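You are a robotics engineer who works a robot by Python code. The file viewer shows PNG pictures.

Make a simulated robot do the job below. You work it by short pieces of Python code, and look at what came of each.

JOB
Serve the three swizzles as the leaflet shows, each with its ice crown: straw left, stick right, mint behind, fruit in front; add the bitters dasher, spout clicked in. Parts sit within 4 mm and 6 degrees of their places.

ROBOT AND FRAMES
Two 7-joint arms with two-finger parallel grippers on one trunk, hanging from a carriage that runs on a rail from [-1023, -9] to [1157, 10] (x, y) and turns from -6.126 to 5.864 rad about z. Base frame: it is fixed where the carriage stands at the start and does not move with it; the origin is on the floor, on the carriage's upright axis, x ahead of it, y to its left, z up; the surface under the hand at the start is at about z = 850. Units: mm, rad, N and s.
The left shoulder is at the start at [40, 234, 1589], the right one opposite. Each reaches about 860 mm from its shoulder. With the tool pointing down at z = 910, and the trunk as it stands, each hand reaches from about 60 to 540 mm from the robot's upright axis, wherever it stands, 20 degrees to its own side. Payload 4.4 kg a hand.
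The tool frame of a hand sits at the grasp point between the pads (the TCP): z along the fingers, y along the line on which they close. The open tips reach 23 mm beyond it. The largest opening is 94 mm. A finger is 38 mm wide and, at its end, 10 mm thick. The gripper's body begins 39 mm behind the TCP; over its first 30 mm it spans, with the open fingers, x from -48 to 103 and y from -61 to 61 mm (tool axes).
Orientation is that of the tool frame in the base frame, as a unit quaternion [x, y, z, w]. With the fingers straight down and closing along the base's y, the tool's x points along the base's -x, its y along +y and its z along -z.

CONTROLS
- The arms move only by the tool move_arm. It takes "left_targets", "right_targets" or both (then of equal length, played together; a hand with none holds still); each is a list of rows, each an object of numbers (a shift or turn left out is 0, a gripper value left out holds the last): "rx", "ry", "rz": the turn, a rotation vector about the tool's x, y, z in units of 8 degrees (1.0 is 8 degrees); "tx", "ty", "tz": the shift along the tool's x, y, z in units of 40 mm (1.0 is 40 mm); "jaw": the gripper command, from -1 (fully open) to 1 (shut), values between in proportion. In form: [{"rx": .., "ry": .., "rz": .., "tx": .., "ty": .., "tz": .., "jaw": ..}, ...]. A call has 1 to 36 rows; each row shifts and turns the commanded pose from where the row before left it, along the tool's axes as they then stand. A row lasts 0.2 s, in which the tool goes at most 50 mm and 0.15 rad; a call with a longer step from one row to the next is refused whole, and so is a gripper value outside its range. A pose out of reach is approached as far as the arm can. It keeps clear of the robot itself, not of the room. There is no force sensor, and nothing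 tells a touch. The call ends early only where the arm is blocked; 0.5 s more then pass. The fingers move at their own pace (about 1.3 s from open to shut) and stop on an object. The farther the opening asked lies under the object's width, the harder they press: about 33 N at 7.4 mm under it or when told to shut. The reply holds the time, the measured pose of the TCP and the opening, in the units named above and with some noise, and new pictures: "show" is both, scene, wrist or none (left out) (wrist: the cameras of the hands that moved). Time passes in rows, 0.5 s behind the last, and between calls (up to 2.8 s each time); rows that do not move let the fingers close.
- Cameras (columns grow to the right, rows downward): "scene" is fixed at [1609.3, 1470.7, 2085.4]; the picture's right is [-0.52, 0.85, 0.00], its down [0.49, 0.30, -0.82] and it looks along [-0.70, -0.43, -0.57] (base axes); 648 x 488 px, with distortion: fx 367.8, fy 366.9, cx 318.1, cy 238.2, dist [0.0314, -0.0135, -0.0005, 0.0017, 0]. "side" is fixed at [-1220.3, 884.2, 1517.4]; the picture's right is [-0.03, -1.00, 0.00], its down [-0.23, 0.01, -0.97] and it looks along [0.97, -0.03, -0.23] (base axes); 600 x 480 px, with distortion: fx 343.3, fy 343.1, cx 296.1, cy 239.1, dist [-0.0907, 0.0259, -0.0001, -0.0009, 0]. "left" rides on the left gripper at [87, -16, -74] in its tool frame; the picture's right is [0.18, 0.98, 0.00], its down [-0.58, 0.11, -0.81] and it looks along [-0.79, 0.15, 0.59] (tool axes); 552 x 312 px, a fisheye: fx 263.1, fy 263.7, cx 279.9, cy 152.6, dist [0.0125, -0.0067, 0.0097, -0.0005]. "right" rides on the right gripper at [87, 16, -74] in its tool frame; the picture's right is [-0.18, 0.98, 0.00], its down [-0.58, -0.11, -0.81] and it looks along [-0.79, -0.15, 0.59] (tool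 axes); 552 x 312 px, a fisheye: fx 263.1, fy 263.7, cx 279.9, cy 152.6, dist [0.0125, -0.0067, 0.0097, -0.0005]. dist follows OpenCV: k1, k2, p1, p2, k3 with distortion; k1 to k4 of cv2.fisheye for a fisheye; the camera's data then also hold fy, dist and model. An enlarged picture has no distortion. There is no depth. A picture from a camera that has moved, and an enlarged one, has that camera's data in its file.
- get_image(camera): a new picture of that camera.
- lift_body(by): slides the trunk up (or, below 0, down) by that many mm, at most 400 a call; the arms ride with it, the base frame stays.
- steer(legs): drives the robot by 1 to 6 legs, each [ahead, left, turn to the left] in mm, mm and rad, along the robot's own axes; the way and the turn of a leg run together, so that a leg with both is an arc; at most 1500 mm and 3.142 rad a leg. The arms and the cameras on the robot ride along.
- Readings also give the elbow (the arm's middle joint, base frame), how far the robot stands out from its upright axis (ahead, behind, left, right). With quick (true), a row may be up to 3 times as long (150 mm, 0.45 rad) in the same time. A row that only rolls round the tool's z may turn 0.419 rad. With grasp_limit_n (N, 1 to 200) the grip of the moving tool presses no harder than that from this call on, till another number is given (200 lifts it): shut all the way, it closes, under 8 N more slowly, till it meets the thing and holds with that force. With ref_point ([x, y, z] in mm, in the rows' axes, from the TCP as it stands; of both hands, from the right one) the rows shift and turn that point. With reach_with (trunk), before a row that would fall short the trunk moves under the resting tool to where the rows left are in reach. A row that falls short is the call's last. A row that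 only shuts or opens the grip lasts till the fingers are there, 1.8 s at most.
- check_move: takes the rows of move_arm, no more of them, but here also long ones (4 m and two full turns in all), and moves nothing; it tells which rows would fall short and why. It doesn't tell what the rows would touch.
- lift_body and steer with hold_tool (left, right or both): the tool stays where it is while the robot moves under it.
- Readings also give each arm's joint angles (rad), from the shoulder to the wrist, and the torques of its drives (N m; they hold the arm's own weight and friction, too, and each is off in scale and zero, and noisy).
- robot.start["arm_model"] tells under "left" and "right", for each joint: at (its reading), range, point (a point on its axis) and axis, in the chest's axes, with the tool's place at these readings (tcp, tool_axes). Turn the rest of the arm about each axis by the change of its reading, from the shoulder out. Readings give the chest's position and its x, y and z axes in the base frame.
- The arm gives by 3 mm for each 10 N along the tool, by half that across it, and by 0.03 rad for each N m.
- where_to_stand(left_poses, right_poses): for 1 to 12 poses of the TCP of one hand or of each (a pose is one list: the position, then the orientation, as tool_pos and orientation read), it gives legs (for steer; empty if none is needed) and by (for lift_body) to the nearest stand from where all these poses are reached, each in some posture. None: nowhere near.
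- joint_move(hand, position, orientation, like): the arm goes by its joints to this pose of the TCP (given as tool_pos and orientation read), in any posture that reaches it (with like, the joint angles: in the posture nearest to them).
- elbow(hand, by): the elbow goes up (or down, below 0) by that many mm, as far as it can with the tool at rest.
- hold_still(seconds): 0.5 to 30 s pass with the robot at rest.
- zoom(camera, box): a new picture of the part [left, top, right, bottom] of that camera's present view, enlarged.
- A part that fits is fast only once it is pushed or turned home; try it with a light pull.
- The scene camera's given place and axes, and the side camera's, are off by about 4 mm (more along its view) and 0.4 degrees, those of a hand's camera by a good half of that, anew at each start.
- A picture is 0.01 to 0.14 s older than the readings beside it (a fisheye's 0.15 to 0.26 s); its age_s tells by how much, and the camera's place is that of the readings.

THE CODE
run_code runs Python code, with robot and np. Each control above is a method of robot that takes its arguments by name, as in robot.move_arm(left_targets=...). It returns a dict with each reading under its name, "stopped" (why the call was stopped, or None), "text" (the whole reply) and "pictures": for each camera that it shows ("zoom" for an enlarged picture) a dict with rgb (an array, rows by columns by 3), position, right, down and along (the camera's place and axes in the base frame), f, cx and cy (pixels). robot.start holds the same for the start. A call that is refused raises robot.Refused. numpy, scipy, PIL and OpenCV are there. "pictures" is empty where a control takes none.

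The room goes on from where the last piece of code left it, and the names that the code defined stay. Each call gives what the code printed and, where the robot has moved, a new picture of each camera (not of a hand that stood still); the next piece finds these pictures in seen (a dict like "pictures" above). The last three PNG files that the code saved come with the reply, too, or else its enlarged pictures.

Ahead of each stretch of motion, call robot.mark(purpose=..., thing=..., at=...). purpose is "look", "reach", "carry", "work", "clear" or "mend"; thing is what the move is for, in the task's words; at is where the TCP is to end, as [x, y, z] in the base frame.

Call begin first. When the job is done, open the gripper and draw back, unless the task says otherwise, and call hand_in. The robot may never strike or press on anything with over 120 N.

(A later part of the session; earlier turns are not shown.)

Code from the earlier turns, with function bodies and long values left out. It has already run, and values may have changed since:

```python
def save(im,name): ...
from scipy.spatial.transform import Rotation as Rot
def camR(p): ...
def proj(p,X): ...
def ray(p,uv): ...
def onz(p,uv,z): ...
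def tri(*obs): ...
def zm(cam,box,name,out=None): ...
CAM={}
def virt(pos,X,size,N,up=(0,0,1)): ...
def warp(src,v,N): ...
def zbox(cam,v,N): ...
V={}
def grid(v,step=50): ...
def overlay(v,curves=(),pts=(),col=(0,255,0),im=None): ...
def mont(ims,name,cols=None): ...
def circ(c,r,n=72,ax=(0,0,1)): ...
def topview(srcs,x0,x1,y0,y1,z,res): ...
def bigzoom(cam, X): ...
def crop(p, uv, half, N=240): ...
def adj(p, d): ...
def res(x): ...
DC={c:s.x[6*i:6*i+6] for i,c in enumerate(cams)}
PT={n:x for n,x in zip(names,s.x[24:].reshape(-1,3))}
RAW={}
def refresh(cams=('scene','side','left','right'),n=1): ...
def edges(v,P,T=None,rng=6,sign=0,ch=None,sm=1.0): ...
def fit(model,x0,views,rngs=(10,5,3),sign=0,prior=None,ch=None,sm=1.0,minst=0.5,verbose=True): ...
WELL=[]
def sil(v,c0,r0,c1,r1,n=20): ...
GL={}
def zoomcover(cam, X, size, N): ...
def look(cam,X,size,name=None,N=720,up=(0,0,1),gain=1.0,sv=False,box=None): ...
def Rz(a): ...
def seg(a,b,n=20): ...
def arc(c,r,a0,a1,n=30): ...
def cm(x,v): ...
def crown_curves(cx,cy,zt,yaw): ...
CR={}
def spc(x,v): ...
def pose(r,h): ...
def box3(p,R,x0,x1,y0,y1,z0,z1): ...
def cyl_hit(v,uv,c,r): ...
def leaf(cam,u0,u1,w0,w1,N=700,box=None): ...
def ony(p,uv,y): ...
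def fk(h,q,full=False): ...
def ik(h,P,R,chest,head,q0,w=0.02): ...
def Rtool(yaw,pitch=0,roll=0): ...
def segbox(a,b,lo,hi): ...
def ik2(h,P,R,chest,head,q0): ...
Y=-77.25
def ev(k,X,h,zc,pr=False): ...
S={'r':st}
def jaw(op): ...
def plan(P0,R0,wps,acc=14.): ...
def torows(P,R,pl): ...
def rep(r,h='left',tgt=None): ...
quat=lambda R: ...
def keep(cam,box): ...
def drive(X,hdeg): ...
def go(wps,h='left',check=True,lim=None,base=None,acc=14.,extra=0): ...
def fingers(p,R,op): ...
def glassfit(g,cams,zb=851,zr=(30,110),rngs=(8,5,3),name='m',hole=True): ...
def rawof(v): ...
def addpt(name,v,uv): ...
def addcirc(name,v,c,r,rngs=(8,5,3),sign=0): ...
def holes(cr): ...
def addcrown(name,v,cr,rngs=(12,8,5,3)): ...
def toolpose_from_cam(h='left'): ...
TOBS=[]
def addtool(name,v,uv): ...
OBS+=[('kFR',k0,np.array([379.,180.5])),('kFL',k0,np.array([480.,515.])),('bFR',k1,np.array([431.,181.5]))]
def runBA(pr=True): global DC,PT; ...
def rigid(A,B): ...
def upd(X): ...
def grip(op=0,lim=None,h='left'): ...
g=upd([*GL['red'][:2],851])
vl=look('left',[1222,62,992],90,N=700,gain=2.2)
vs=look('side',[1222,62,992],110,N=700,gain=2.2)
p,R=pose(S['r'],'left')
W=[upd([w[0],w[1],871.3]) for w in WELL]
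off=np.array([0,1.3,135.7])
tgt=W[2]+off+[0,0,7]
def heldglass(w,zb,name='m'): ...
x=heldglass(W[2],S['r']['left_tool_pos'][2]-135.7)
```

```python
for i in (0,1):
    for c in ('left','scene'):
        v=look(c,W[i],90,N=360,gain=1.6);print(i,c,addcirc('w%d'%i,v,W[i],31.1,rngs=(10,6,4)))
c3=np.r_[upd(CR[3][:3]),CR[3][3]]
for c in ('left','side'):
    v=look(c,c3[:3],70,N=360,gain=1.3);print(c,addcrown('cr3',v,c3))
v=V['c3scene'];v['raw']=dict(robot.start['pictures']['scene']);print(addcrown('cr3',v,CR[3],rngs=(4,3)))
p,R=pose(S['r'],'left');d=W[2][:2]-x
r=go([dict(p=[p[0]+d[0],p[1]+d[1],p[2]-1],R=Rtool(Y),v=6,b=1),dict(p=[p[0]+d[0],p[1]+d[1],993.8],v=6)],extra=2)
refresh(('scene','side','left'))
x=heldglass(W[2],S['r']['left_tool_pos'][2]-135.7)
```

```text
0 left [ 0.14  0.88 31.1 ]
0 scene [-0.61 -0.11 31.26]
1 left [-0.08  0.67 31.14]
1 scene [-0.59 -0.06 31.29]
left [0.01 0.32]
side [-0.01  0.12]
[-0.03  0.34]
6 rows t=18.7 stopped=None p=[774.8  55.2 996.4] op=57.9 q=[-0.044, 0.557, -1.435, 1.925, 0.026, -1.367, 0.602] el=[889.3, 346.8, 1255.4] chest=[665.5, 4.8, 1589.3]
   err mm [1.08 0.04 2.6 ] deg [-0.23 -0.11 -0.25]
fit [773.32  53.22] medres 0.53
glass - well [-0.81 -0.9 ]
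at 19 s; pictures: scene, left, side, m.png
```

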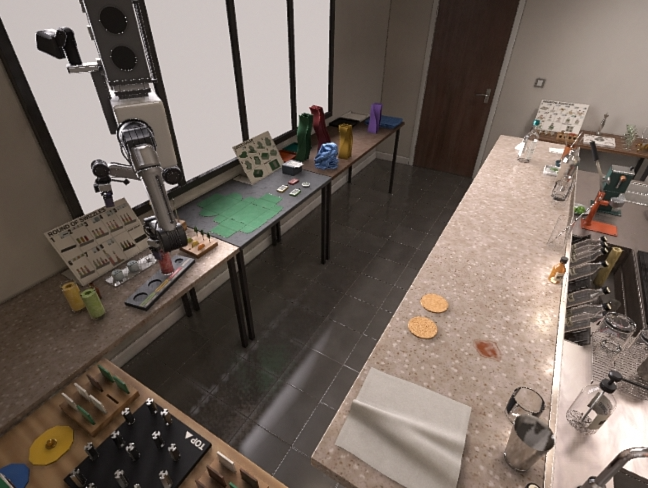

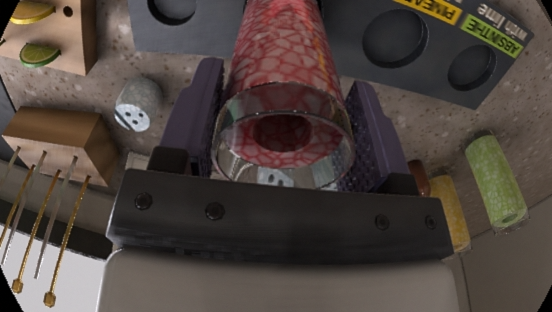

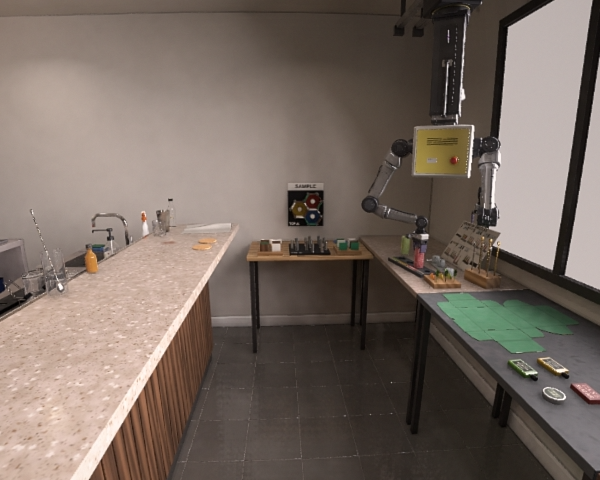

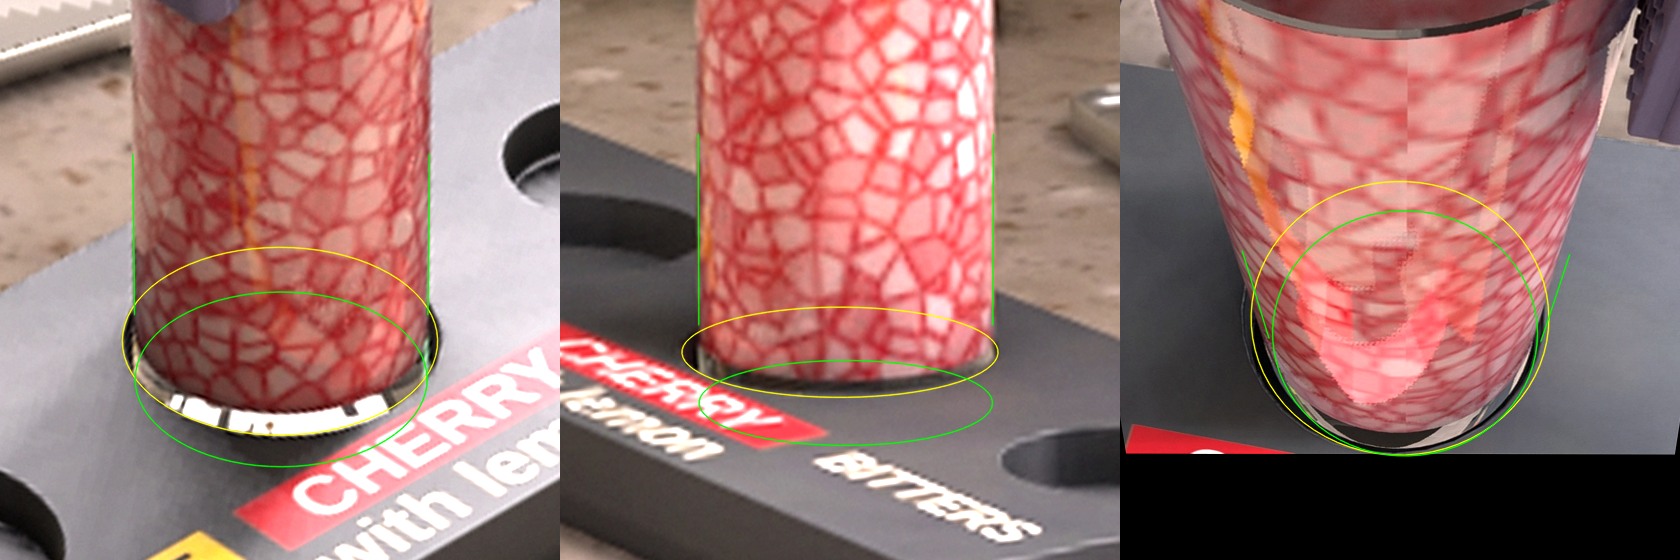

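```python
robot.mark(purpose='clear',thing='cherry swizzle glass',at=[774,55,1055])
r=grip(78)
g=upd([*GL['yellow'][:2],851]);print(g)
robot.mark(purpose='reach',thing='pineapple swizzle glass',at=[g[0],g[1],986])
p,R=pose(S['r'],'left')
r=go([dict(p=[p[0],p[1],1062],R=Rtool(Y),b=18),dict(p=[g[0]-8,g[1]+3,1058],b=14),dict(p=[g[0],g[1],1040],v=20)],extra=2)
refresh(('scene','side','left'))
x=glassfit(g,('side','left'),zr=(70,120))
print(glassfit(W[2],('scene','side'),zb=861,name='m2')-W[2][:2])
```

```text
t=19.5 stopped=None p=[772.1  56.1 994.9] op=77.8 q=[-0.045, 0.555, -1.435, 1.918, 0.024, -1.36, 0.604] el=[889.3, 346.8, 1255.4] chest=[665.5, 4.9, 1589.2]
[1147.91  -97.31  851.47]
18 rows t=23.2 stopped=None p=[1150.   -96.2 1038.4] op=77.8 q=[0.567, 0.405, -1.093, 1.337, 0.705, -1.346, -0.033] el=[1052.5, 198.5, 1297.3] chest=[665.5, 4.9, 1589.9]
   err mm [ 2.09  1.11 -1.6 ] deg [0.23 0.11 0.32]
fit [1147.57  -97.44] medres 0.19
fit [772.98  53.07] medres 0.45
[-1.15 -1.05]
at 23 s; pictures: scene, left, side, m.png, m2.png
```

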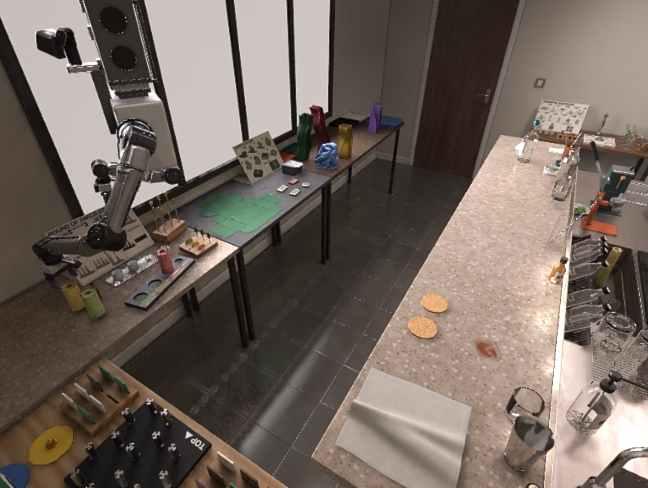

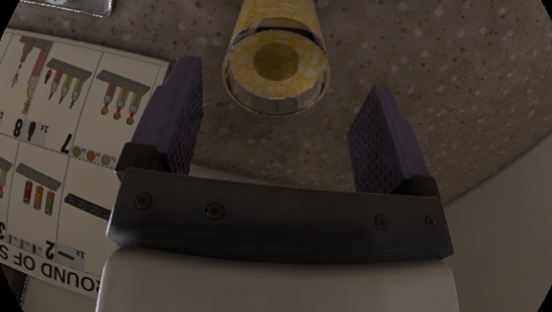

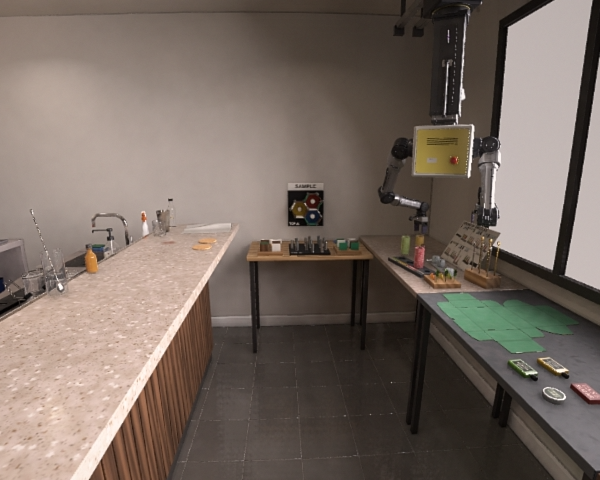

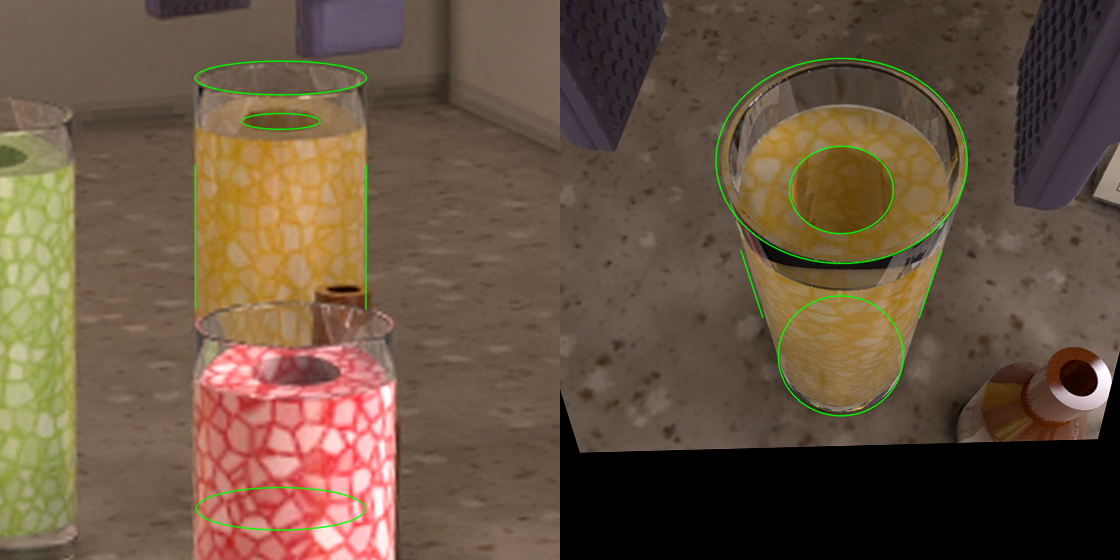

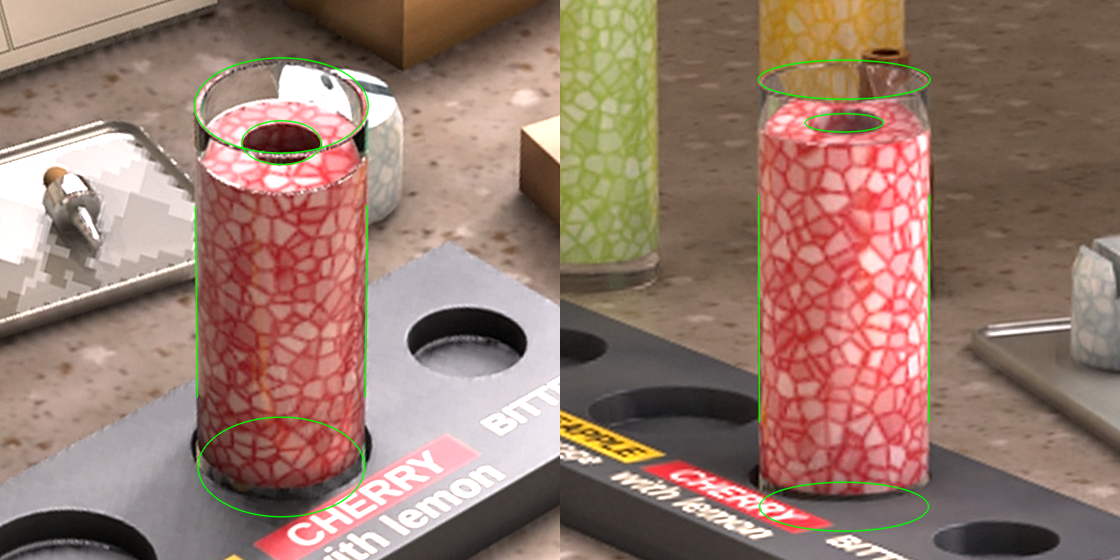

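```python
for c in ('left','scene'):
    v=look(c,[x[0],x[1],986],50,N=300,gain=1.6);print(c,addcirc('ice_y',v,[x[0],x[1],986.3],13.3,rngs=(8,4)))
b=np.r_[PT['bot'][:2]+[-1.2,-.7],946];
for c in ('left','scene'):
    v=look(c,b,36,N=300,gain=1.8);print(c,addcirc('botmouth',v,b,5.3,rngs=(16,8,4)))
g=np.array([x[0],x[1]])
LOG=[]
r=go([dict(p=[g[0],g[1],986],R=Rtool(Y),v=22)])
r=grip(0,lim=25)
p,R=pose(S['r'],'left');off=np.r_[0,0,p[2]-851.5]+R[:,0]*((p[:2]-g)@R[:2,0]);print(off)
tgt=W[1]+off+[0,0,9]
robot.mark(purpose='carry',thing='pineapple swizzle glass to its well in the tray',at=(W[1]+off-[0,0,10]).tolist())
r=go([dict(p=[p[0],p[1],1125],R=Rtool(Y),b=20,v=32),dict(p=[1015,-62,1115],b=45),dict(p=[tgt[0]+3,tgt[1]-3,1042],b=14),dict(p=tgt,v=12)],extra=2)
refresh(('scene','side','left'))
x=heldglass(W[1],S['r']['left_tool_pos'][2]-off[2])
```

```text
left [-0.58  0.08 13.2 ]
scene [ 0.38 -0.   12.58]
left [ 0.98 -0.53  5.45]
scene [0.38 1.02 5.48]
4 rows t=24.4 stopped=None p=[1148.3  -97.4  987.1] op=77.8 q=[0.545, 0.333, -1.107, 1.143, 0.681, -1.208, -0.103] el=[1034.0, 179.2, 1283.9] chest=[665.5, 4.9, 1589.9]
   err mm [0.73 0.04 1.1 ] deg [-0.23 -0.11 -0.25]
t=25.6 stopped=None p=[1147.9  -97.5  987.1] op=57.0 q=[0.543, 0.333, -1.107, 1.143, 0.682, -1.208, -0.105] el=[1034.0, 179.2, 1283.9] chest=[665.4, 4.8, 1589.9]
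[  0.03  -0.13 135.6 ]
20 rows t=29.8 stopped=None p=[ 871.6   74.7 1017.4] op=57.0 q=[0.056, 0.714, -1.323, 2.005, 0.225, -1.328, 0.487] el=[942.1, 370.1, 1286.7] chest=[665.4, 4.8, 1589.4]
   err mm [-0.19 -1.44  1.59] deg [0.16 0.02 0.23]
fit [871.71  75.53] medres 0.61
glass - well [-0.06 -0.73]
at 30 s; pictures: scene, left, side, m.png
```

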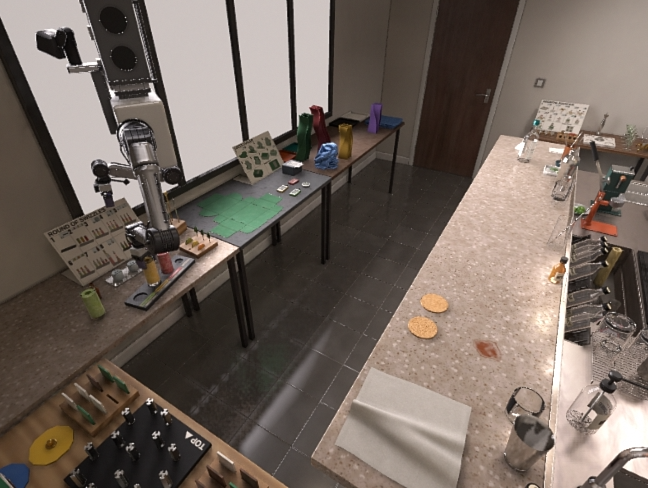

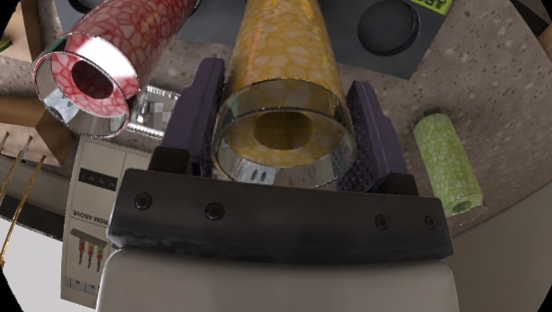

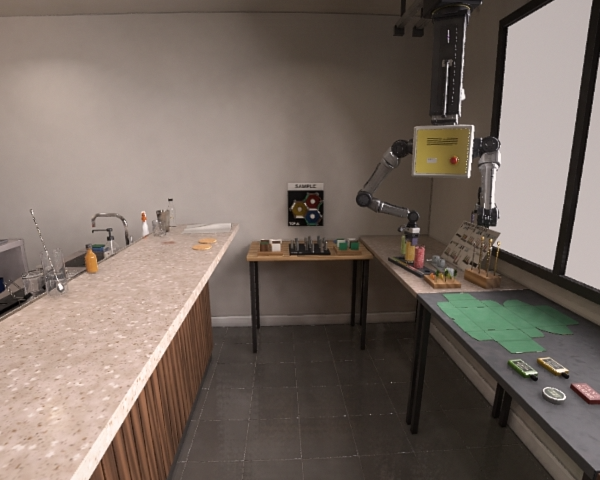

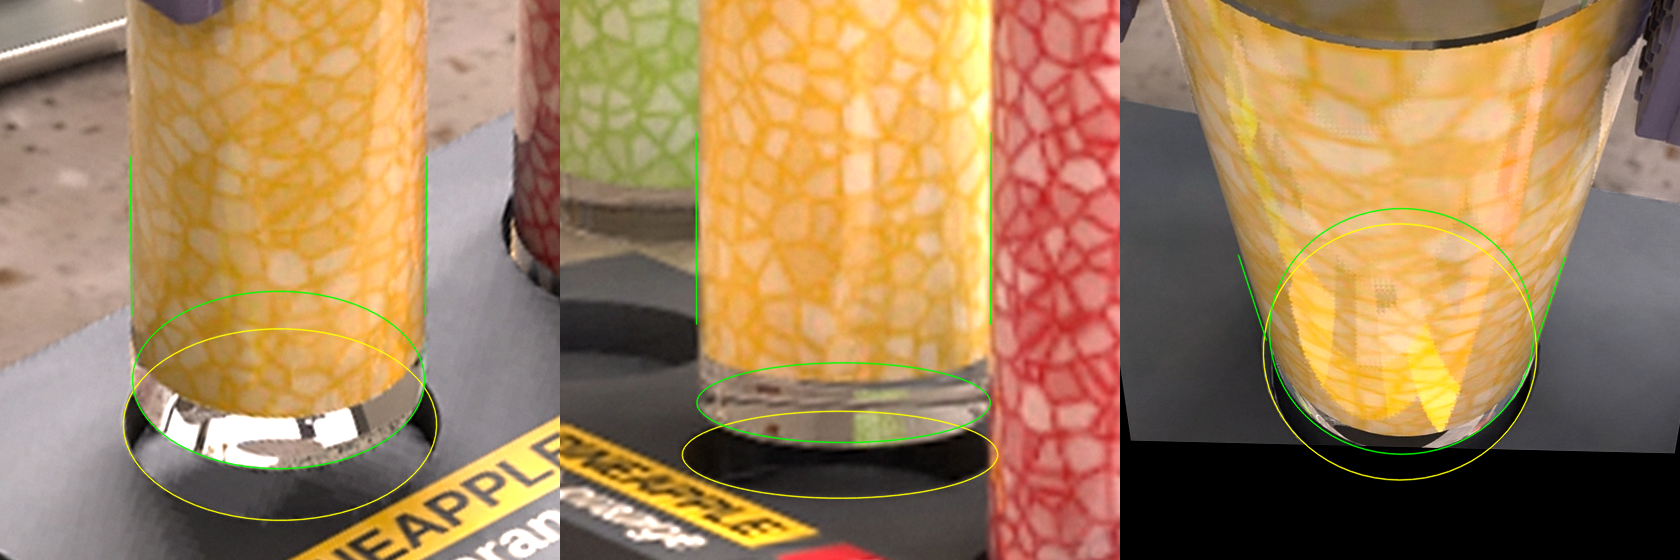

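```python
def cur(h='left'):
    # measured position, commanded orientation (the reading's is noisier than the arm)
    p,R=pose(S['r'],h)
    if 'tgt' in S and S['tgt'] is not None:
        Rc=S['tgt'][1]
        if np.degrees(Rot.from_matrix(R@Rc.T).magnitude())<0.5: return p,Rc
    return p,R
_go=go
def go(wps,**k):
    k.setdefault('base',cur());return _go(wps,**k)
p,R=cur();d=np.array([0.1,1.0])
r=go([dict(p=[p[0]+d[0],p[1]+d[1],p[2]-4],v=8,b=2),dict(p=[p[0]+d[0],p[1]+d[1],995.6],v=6)])
robot.mark(purpose='clear',thing='pineapple swizzle glass',at=[872,76,1060])
r=grip(78)
g=upd([*GL['green'][:2],851]);print(g)
robot.mark(purpose='reach',thing='absinthe swizzle glass',at=[g[0],g[1],986])
p,R=cur()
r=go([dict(p=[p[0],p[1],1062],R=Rtool(Y),b=18),dict(p=[g[0]-8,g[1]+2,1058],b=14),dict(p=[g[0],g[1],1040],v=20)],extra=2)
refresh(('scene','side','left'))
x=glassfit(g,('scene','left'),zr=(20,90))
print(glassfit(W[1],('scene','side'),zb=861,name='m2')-W[1][:2])
```

```text
4 rows t=30.9 stopped=None p=[872.   76.1 996.7] op=57.0 q=[0.049, 0.696, -1.326, 1.939, 0.216, -1.274, 0.476] el=[940.5, 371.3, 1281.2] chest=[665.5, 5.0, 1589.6]
   err mm [0.3 0.4 1.1] deg [0.07 0.09 0.23]
t=31.9 stopped=None p=[872.1  76.3 994.7] op=77.8 q=[0.049, 0.696, -1.325, 1.932, 0.216, -1.269, 0.475] el=[940.5, 371.3, 1281.2] chest=[665.5, 4.9, 1589.3]
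[1129.62   14.94  851.43]
14 rows t=34.8 stopped=None p=[1128.3   15.4 1040.3] op=77.8 q=[0.45, 0.688, -1.121, 1.62, 0.735, -1.278, 0.023] el=[1050.0, 308.6, 1318.7] chest=[665.5, 4.9, 1589.6]
   err mm [-1.32  0.46  0.3 ] deg [0.07 0.09 0.16]
fit [1129.16   14.43] medres 0.47
fit [870.72  76.76] medres 0.4
[-1.05  0.5 ]
at 35 s; pictures: scene, left, side, m.png, m2.png
```

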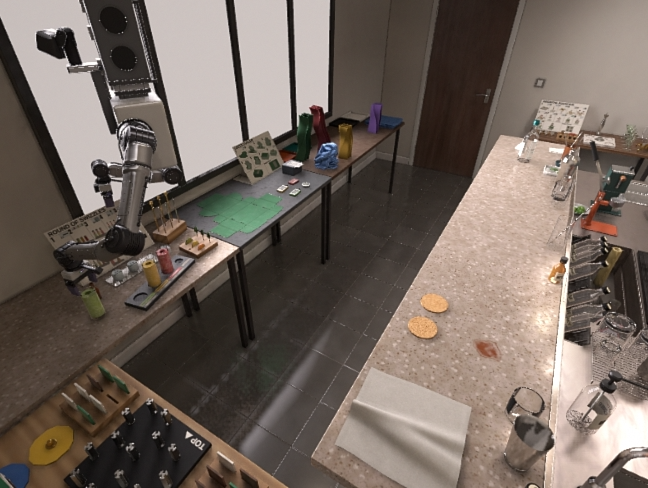

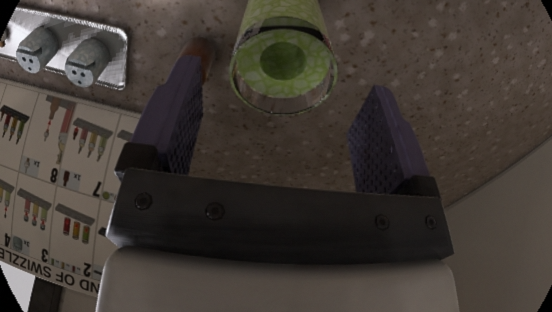

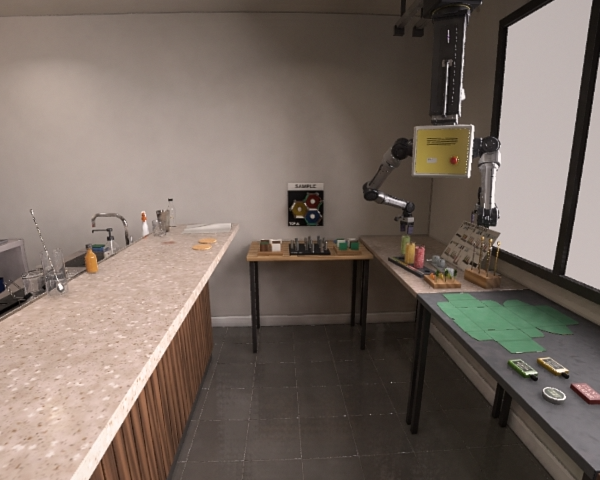

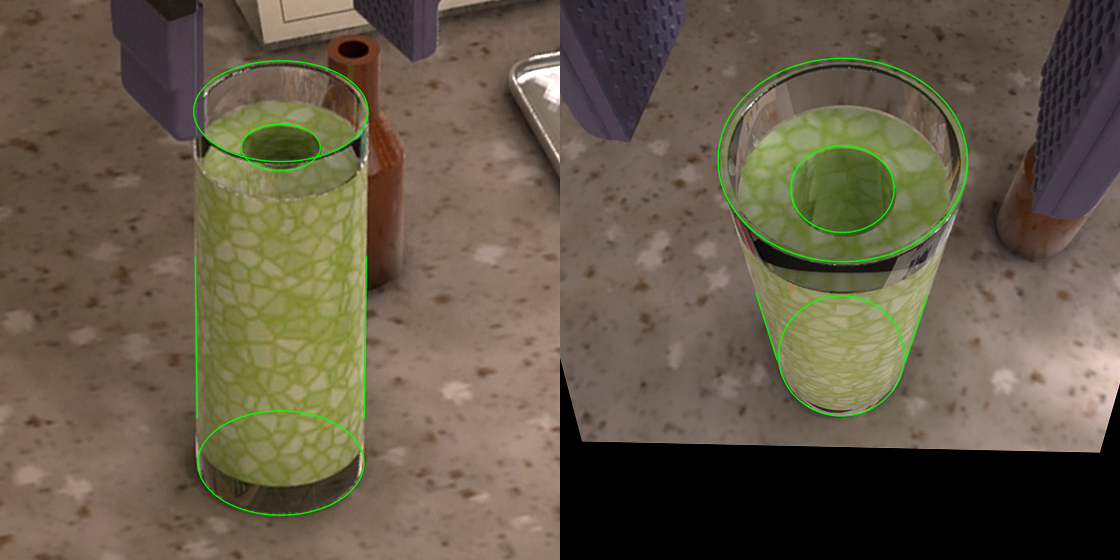

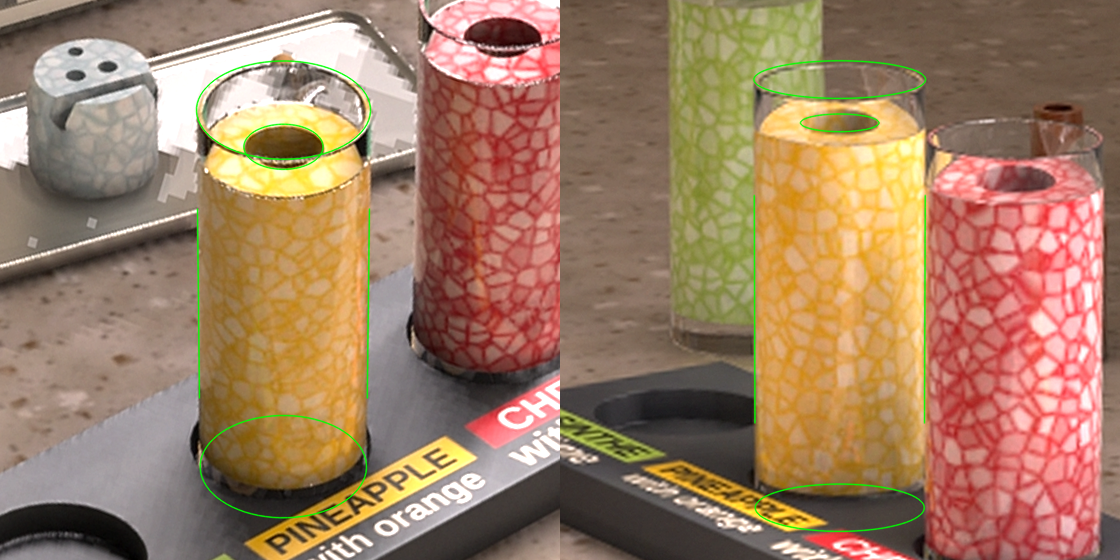

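```python
for c in ('left','scene'):
    v=look(c,[x[0],x[1],986],50,N=300,gain=1.6);print(c,addcirc('ice_g',v,[x[0],x[1],986.3],13.3,rngs=(8,4)))
for k in (1,2):
    c0=np.r_[upd(CR[k][:3]),CR[k][3]];print(addcrown('cr%d'%k,look('left',c0[:3],70,N=360,gain=1.5),c0))
g=np.array([x[0],x[1]])
r=go([dict(p=[g[0],g[1],986.5],R=Rtool(Y),v=22)])
r=grip(0,lim=25)
p,R=pose(S['r'],'left');off=np.r_[0,0,p[2]-851.5]+R[:,0]*((p[:2]-g)@R[:2,0]);print(off)
tgt=W[0]+off+[0,0.7,9]
robot.mark(purpose='carry',thing='absinthe swizzle glass to its well in the tray',at=(W[0]+off-[0,0,10]).tolist())
r=go([dict(p=[p[0],p[1],1040],R=Rtool(Y),b=22,v=28),dict(p=[tgt[0]+3,tgt[1]-2,1040],b=14),dict(p=tgt,v=12)],extra=2)
refresh(('scene','side','left'))
x=heldglass(W[0],S['r']['left_tool_pos'][2]-off[2])
```

```text
left [-0.68  0.97 13.37]
scene [ 0.38  0.47 12.54]
[-0.1   0.19]
[0.06 0.54]
4 rows t=36.1 stopped=None p=[1129.6   14.5  984.8] op=77.8 q=[0.438, 0.611, -1.159, 1.428, 0.714, -1.15, -0.028] el=[1037.7, 287.5, 1301.8] chest=[666.6, 4.7, 1590.5]
   err mm [ 0.44  0.07 -1.7 ] deg [0.14 0.18 0.23]
t=37.2 stopped=None p=[1129.3   14.4  984.8] op=57.4 q=[0.436, 0.611, -1.159, 1.428, 0.712, -1.15, -0.028] el=[1037.7, 287.5, 1301.8] chest=[666.6, 4.7, 1590.5]
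[  0.01  -0.05 133.3 ]
13 rows t=39.9 stopped=None p=[ 970.4   97.4 1014.3] op=57.1 q=[0.154, 0.831, -1.229, 1.934, 0.431, -1.206, 0.321] el=[984.8, 388.9, 1318.8] chest=[665.9, 5.8, 1588.5]
   err mm [ 0.95 -1.69  0.59] deg [0.07 0.09 0.23]
fit [969.32  97.88] medres 0.44
glass - well [-0.11 -0.56]
at 40 s; pictures: scene, left, side, m.png
```

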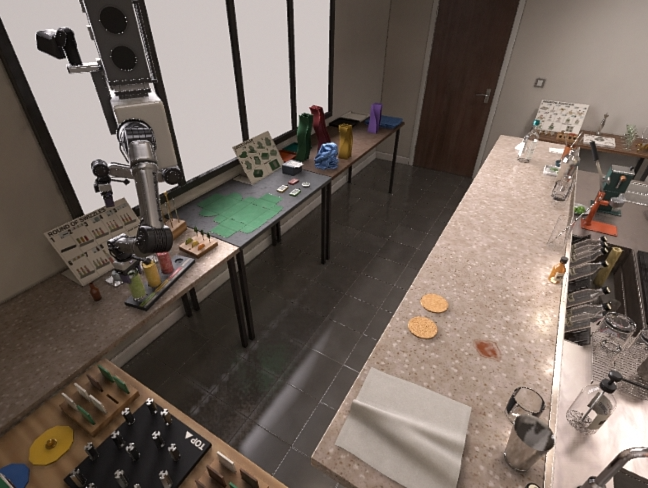

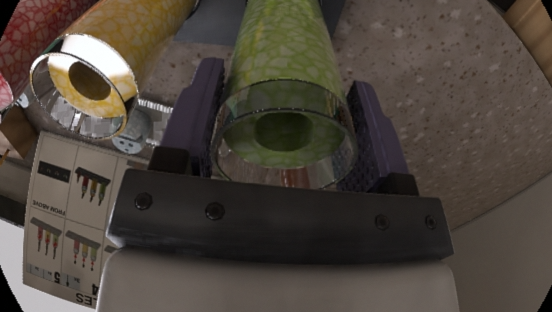

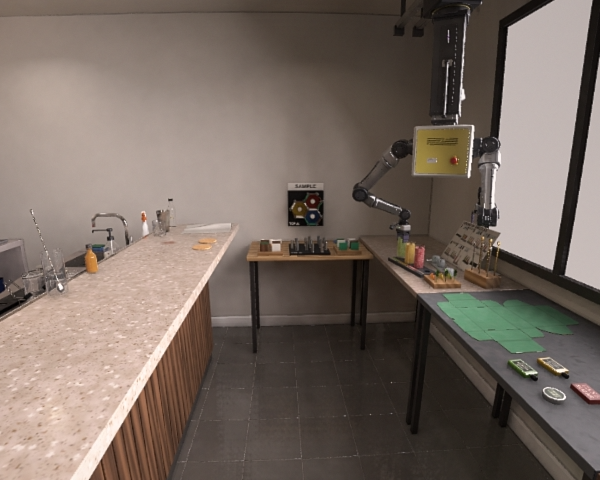

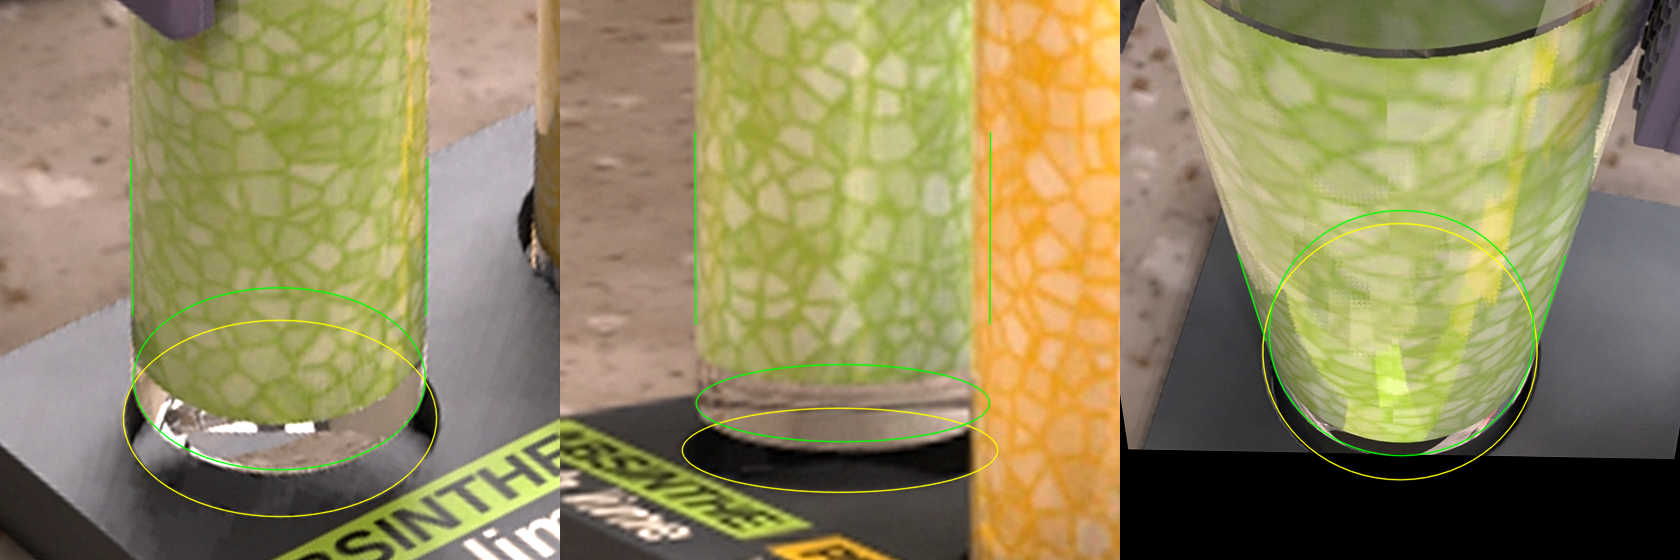

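```python
p,R=cur();d=np.array([0.2,0.8])
r=go([dict(p=[p[0]+d[0],p[1]+d[1],p[2]-4],v=8,b=2),dict(p=[p[0]+d[0],p[1]+d[1],p[2]-19.2],v=6)])
robot.mark(purpose='clear',thing='absinthe swizzle glass',at=[969,98,1060])
r=grip(76)
c1=np.r_[PT['cr1'][:2],896,CR[1][3]]
robot.mark(purpose='reach',thing='first ice crown',at=[c1[0],c1[1],898])
p,R=cur()
r=go([dict(p=[p[0],p[1],1062],R=Rtool(Y),b=18),dict(p=[950,-50,1055],R=Rtool(-85),b=45,op=66),dict(p=[c1[0],c1[1]+2,975],R=Rtool(c1[3]-90),b=20),dict(p=[c1[0],c1[1],938],v=20)],extra=2)
refresh(('scene','side','left'))
print(glassfit(W[0],('scene','side'),zb=861,name='m2')-W[0][:2])
def crownfit(c0,cams,name='m',rngs=(12,8,5,3),freez=False,N=480):
    vs=[look(c,np.array(c0[:3])-[0,0,5],70,N=N,gain=1.4) for c in cams]
    if freez: x=fit(lambda x,v:crown_curves(*x),c0,vs,rngs=rngs)
    else:
        x=fit(lambda x,v:crown_curves(x[0],x[1],c0[2],x[2]),[c0[0],c0[1],c0[3]],vs,rngs=rngs);x=np.array([x[0],x[1],c0[2],x[2]])
    if name: mont([overlay(v,crown_curves(*x)) for v in vs],name)
    return x,vs
x,vs=crownfit(c1,('left',))
```

```text
4 rows t=41.0 stopped=None p=[969.4  99.4 995.8] op=57.1 q=[0.145, 0.81, -1.234, 1.869, 0.422, -1.162, 0.307] el=[980.4, 387.3, 1315.4] chest=[665.9, 5.8, 1588.6]
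   err mm [-1.2  1.2  0.7] deg [0.14 0.18 0.23]
t=41.8 stopped=None p=[969.4  99.1 995.8] op=76.4 q=[0.145, 0.81, -1.234, 1.869, 0.421, -1.164, 0.307] el=[982.6, 383.5, 1313.3] chest=[666.0, 5.8, 1588.5]
15 rows t=44.9 stopped=None p=[ 928.7 -130.   937.1] op=66.1 q=[0.344, 0.19, -1.347, 1.286, 0.405, -1.216, 0.096] el=[951.3, 163.1, 1240.8] chest=[667.0, 6.3, 1589.7]
   err mm [ 0.22 -0.24 -0.9 ] deg [ 0.49 -0.01  0.27]
fit [970.   100.48] medres 0.41
[0.56 2.04]
fit [ 926.75 -129.74   -1.5 ] medres 0.4
at 45 s; pictures: scene, left, side, m2.png, m.png
```

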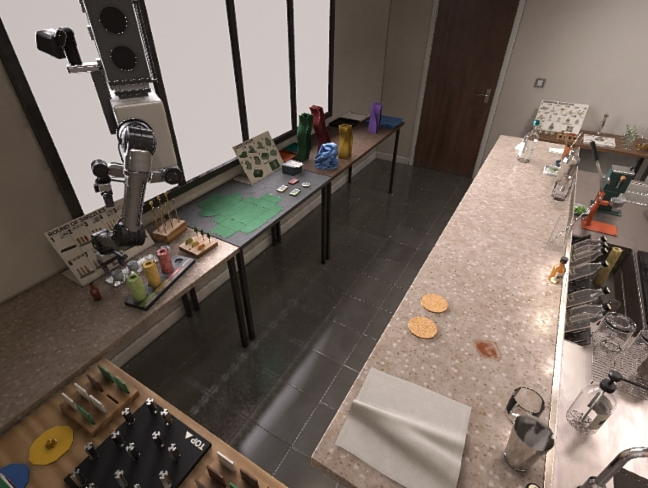

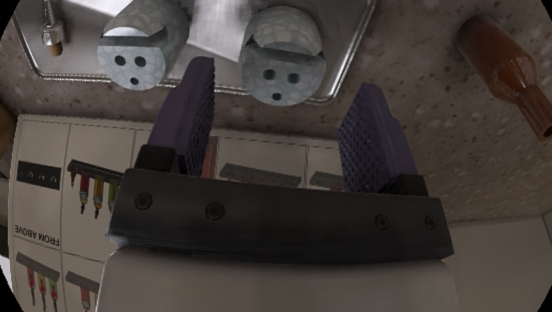

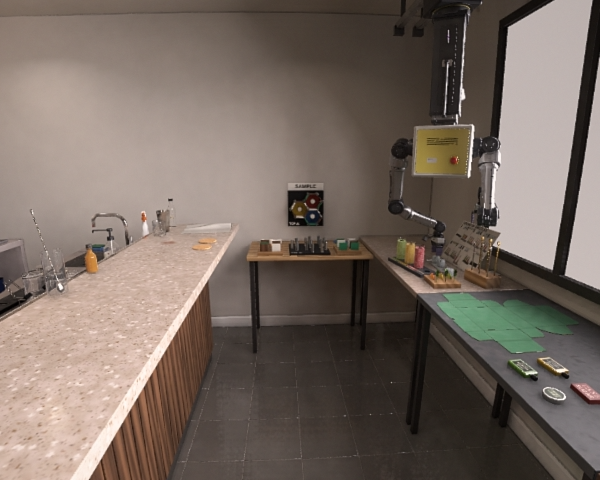

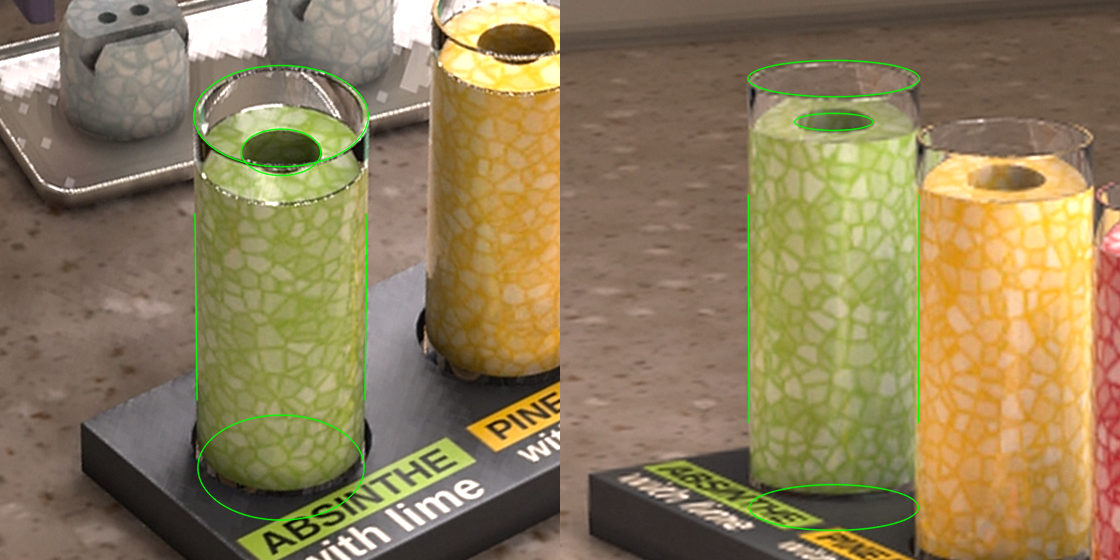

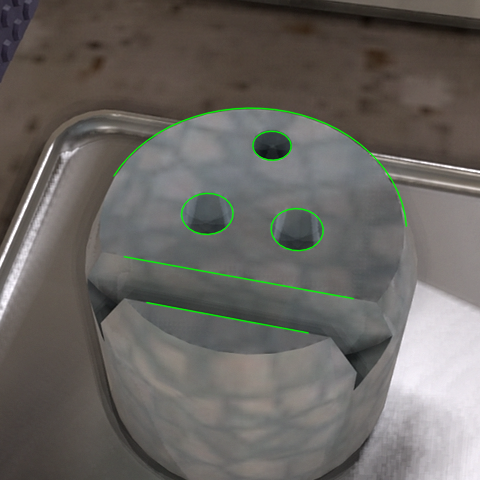

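```python
c2=np.r_[PT['cr2'][:2],896,CR[2][3]]
x2,vs2=crownfit(c2,('left',),name=None);print('d c1',x-c1,'d c2',x2-c2)
x3,_=crownfit(c1,('side',),name=None);print('side c1',x3-c1)
b=np.r_[PT['bot'][:2]+[-.5,-.7],946]
TT={'A':[26.57,39.43,-48.3],'B':[26.57,21.65,-48.3],'C':[26.57,-21.65,-48.3],'D':[26.57,-39.43,-48.3],'LED':[28.03,6.34,-75.2]}
p,R=pose(S['r'],'left');ims=[]
for c in ('scene','side'):
    v=look(c,p+R@[20,0,-30],130,'sc'+c,N=700,gain=2.5);ims.append(overlay(v,fingers(p,R,66.1),[p+R@np.array(t) for t in TT.values()]))
mont(ims,'m')
Rc0=camR(robot.start['pictures']['left'])
def camtool():
    r=RAW['left'];p,R=pose(S['r'],'left');print('cam in tool',R.T@(r['position']-p),(camR(r)@R).round(4).tolist())
camtool()
print(S['r']['chest axes'],S['r']['robot x, y, heading'])
```

```text
fit [ 841.72 -127.35   -1.59] medres 0.23
d c1 [-1.73  0.02  0.    0.14] d c2 [-1.61  0.03  0.    0.02]
fit [ 928.72 -129.73   -2.23] medres 0.57
side c1 [ 0.24  0.03  0.   -0.59]
cam in tool [ 86.82 -17.98 -73.76] [[0.1858, 0.9826, -0.0003], [-0.5797, 0.1093, -0.8075], [-0.7934, 0.1502, 0.5899]]
[[0.8747, -0.4847, 0.0], [0.4847, 0.8747, 0.0], [0.0, 0.0, 1.0]] [663.9, 2.9, -0.511]
at 45 s; pictures: m.png
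```

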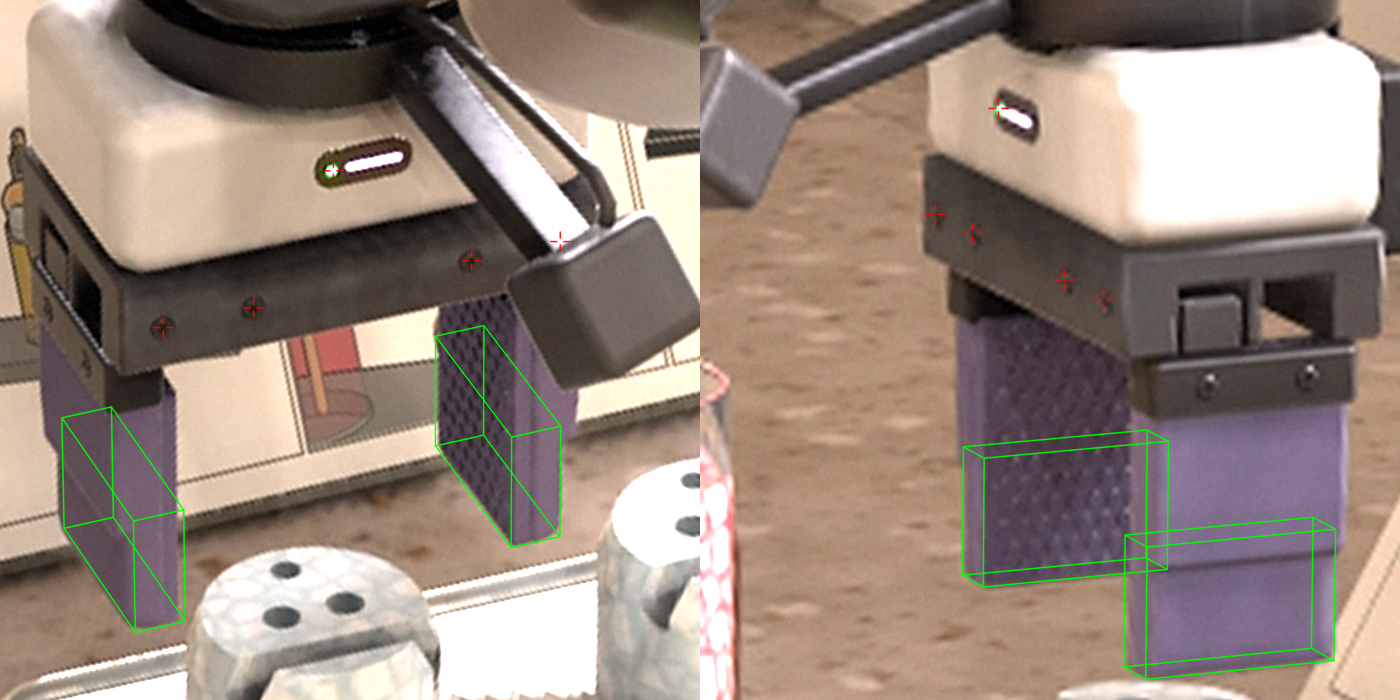

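```python
tp=np.array([[607.0,140.0,1265.3],[1164.6,122.9,1049.4],[773.5,53.4,1010.8],[1150,-96.2,1038.4],[1128.3,15.4,1040.3],[928.7,-130,937.1]])
# nominal camera axes in the tool frame
a=np.array([-.7934,.1485,.5903]);a/=np.linalg.norm(a);rt=np.array([.184,.983,0]);rt-=a*(rt@a);rt/=np.linalg.norm(rt)
RCT=np.array([rt,np.cross(a,rt),a]);PCT=np.array([86.9,-16.3,-74.0])
for k in (1,2): addcrown('cr%d'%k,(vs if k==1 else vs2)[0],x if k==1 else x2,rngs=(3,))
seenk={}
for k,pp,u in OBS:
    if pp['cam']=='left': seenk[tuple(np.round(pp['position'],1))]=pp
for k,pp in seenk.items():
    Rt=camR(pp).T@RCT;i=np.argmin(np.linalg.norm(tp+Rt@PCT-pp['position'],axis=1));print(i,Rt.T@(pp['position']-tp[i]))
def rebase(pp,tpos):
    Rt=camR(pp).T@RCT;q=dict(pp);q['position']=np.array(tpos)+Rt@PCT;return q
def rb(pp):
    if pp['cam']!='left' or pp.get('rb'): return pp
    Rt=camR(pp).T@RCT;i=np.argmin(np.linalg.norm(tp+Rt@PCT-pp['position'],axis=1));q=rebase(pp,tp[i]);q['rb']=1;return q
OBS=[(k,rb(pp),u) for k,pp,u in OBS];TOBS=[(k,rb(pp),u,t) for k,pp,u,t in TOBS]
def refresh(cams=('scene','side','left'),n=1):
    for c in cams:
        p=dict(robot.get_image(camera=c)['pictures'][c]);p['cam']=c
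        if c=='left':
            q=rebase(p,S['r']['left_tool_pos']);q['rb']=1;q['dpic']=p['position']-q['position'];p=q
        RAW[c]=p;CAM[c]=adj(p,DC[c])
for n,u in {'A':(162,327),'B':(253,308),'C':(470,261),'LED':(332,171)}.items(): addtool(n,V['scscene'],u)
# wells seen at the start by the left and side cameras are kept through the tray corners
OBS=[o for o in OBS if o[0]!='bot']
PT['bot']=PT['bot'];bot_old=PT['bot']
_names=None
def runBA2():
    global PT
    PT.setdefault('bot',bot_old)
    import io,contextlib
    try: runBA()
    except KeyError: pass
runBA2()
print({k:PT[k] for k in ('botmouth','w0','w1','cr1','cr2','cr3','ice_y','ice_g','tFL','bh')})
```

```text
0 [ 86.93 -16.84 -74.47]
1 [ 87.   -16.6  -74.09]
2 [ 87.18 -16.24 -76.03]
3 [ 85.66 -15.78 -74.1 ]
4 [ 86.11 -16.29 -74.28]
5 [ 86.82 -17.8  -73.81]
scene [ 2.81 -3.89  0.18 -0.09 -0.35 -0.16]
side [ 0.89  3.55 -3.53  0.3   0.08  0.22]
left [-0.84  0.03  2.69  0.08 -0.25 -0.26]
right [-0.35  0.38  2.94 -0.18  0.08  0.23]
{'A': [np.float64(27.196111907966298), np.float64(39.30020740261087), np.float64(-48.722268071976714)], 'B': [np.float64(27.196111907966298), np.float64(21.572719018826405), np.float64(-48.722268071976714)], 'C': [np.float64(27.196111907966298), np.float64(-21.572719018826405), np.float64(-48.722268071976714)], 'D': [np.float64(27.196111907966298), np.float64(-39.30020740261087), np.float64(-48.722268071976714)], 'LED': array([ 28.68,   6.3 , -75.55])}
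[('left', np.float64(520.0), np.float64(124.0), np.float64(1339.0)), ('left', np.float64(738.0), np.float64(134.0), np.float64(1085.0)), ('left', np.float64(914.0), np.float64(-43.0), np.float64(1012.0)), ('left', np.float64(1093.0), np.float64(96.0), np.float64(1115.0)), ('left', np.float64(1115.0), np.float64(-16.0), np.float64(1113.0)), ('left', np.float64(1129.0), np.float64(204.0), np.float64(1124.0)), ('right', np.float64(136.0), np.float64(-226.0), np.float64(1243.0)), ('right', np.float64(342.0), np.float64(-270.0), np.float64(1259.0))] [[ 0.05  0.03 -0.03  0.03  0.03 -0.02]
 [-0.13  0.63 -0.02 -0.06 -0.05  0.  ]
 [ 0.18 -0.11 -0.01  0.01  0.01  0.01]
 [ 0.3   1.14  0.14 -0.02  0.02  0.05]
 [-0.15  1.82 -0.07 -0.02 -0.02 -0.01]
 [-0.04 -0.18 -0.03  0.02 -0.01 -0.03]
 [ 0.07  0.07  0.13 -0.05 -0.01  0.01]
 [-0.07 -0.07 -0.11  0.03  0.01 -0.  ]]
rms 0.5358002094495132 big: [('s3', 'scene', array([-1.8, -0.3])), ('kFR', 'side', array([ 2. , -0.3]))]
tFL [1002.13  178.41  871.98] [-0.09  0.38  0.42]
tFR [631.74  94.2  870.83] [-0.05  0.44  0.23]
bh [587.44  10.47 877.31] [-0.06  0.42  0.25]
k2 [ 523.42 -244.36 1095.6 ] [-0.19  0.47  0.18]
{'botmouth': array([1067.79,  -89.39,  943.9 ]), 'w0': array([968.46,  98.34, 871.41]), 'w1': array([870.87,  76.25, 871.26]), 'cr1': array([ 928.25, -129.31,  896.49]), 'cr2': array([ 843.11, -126.89,  896.3 ]), 'cr3': array([661.79, -95.29, 891.91]), 'ice_y': array([1146.93,  -99.01,  985.14]), 'ice_g': array([1129.02,   15.15,  986.31]), 'tFL': array([1002.13,  178.41,  871.98]), 'bh': array([587.44,  10.47, 877.31])}
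at 45 s; pictures: none, as the robot has not moved
```

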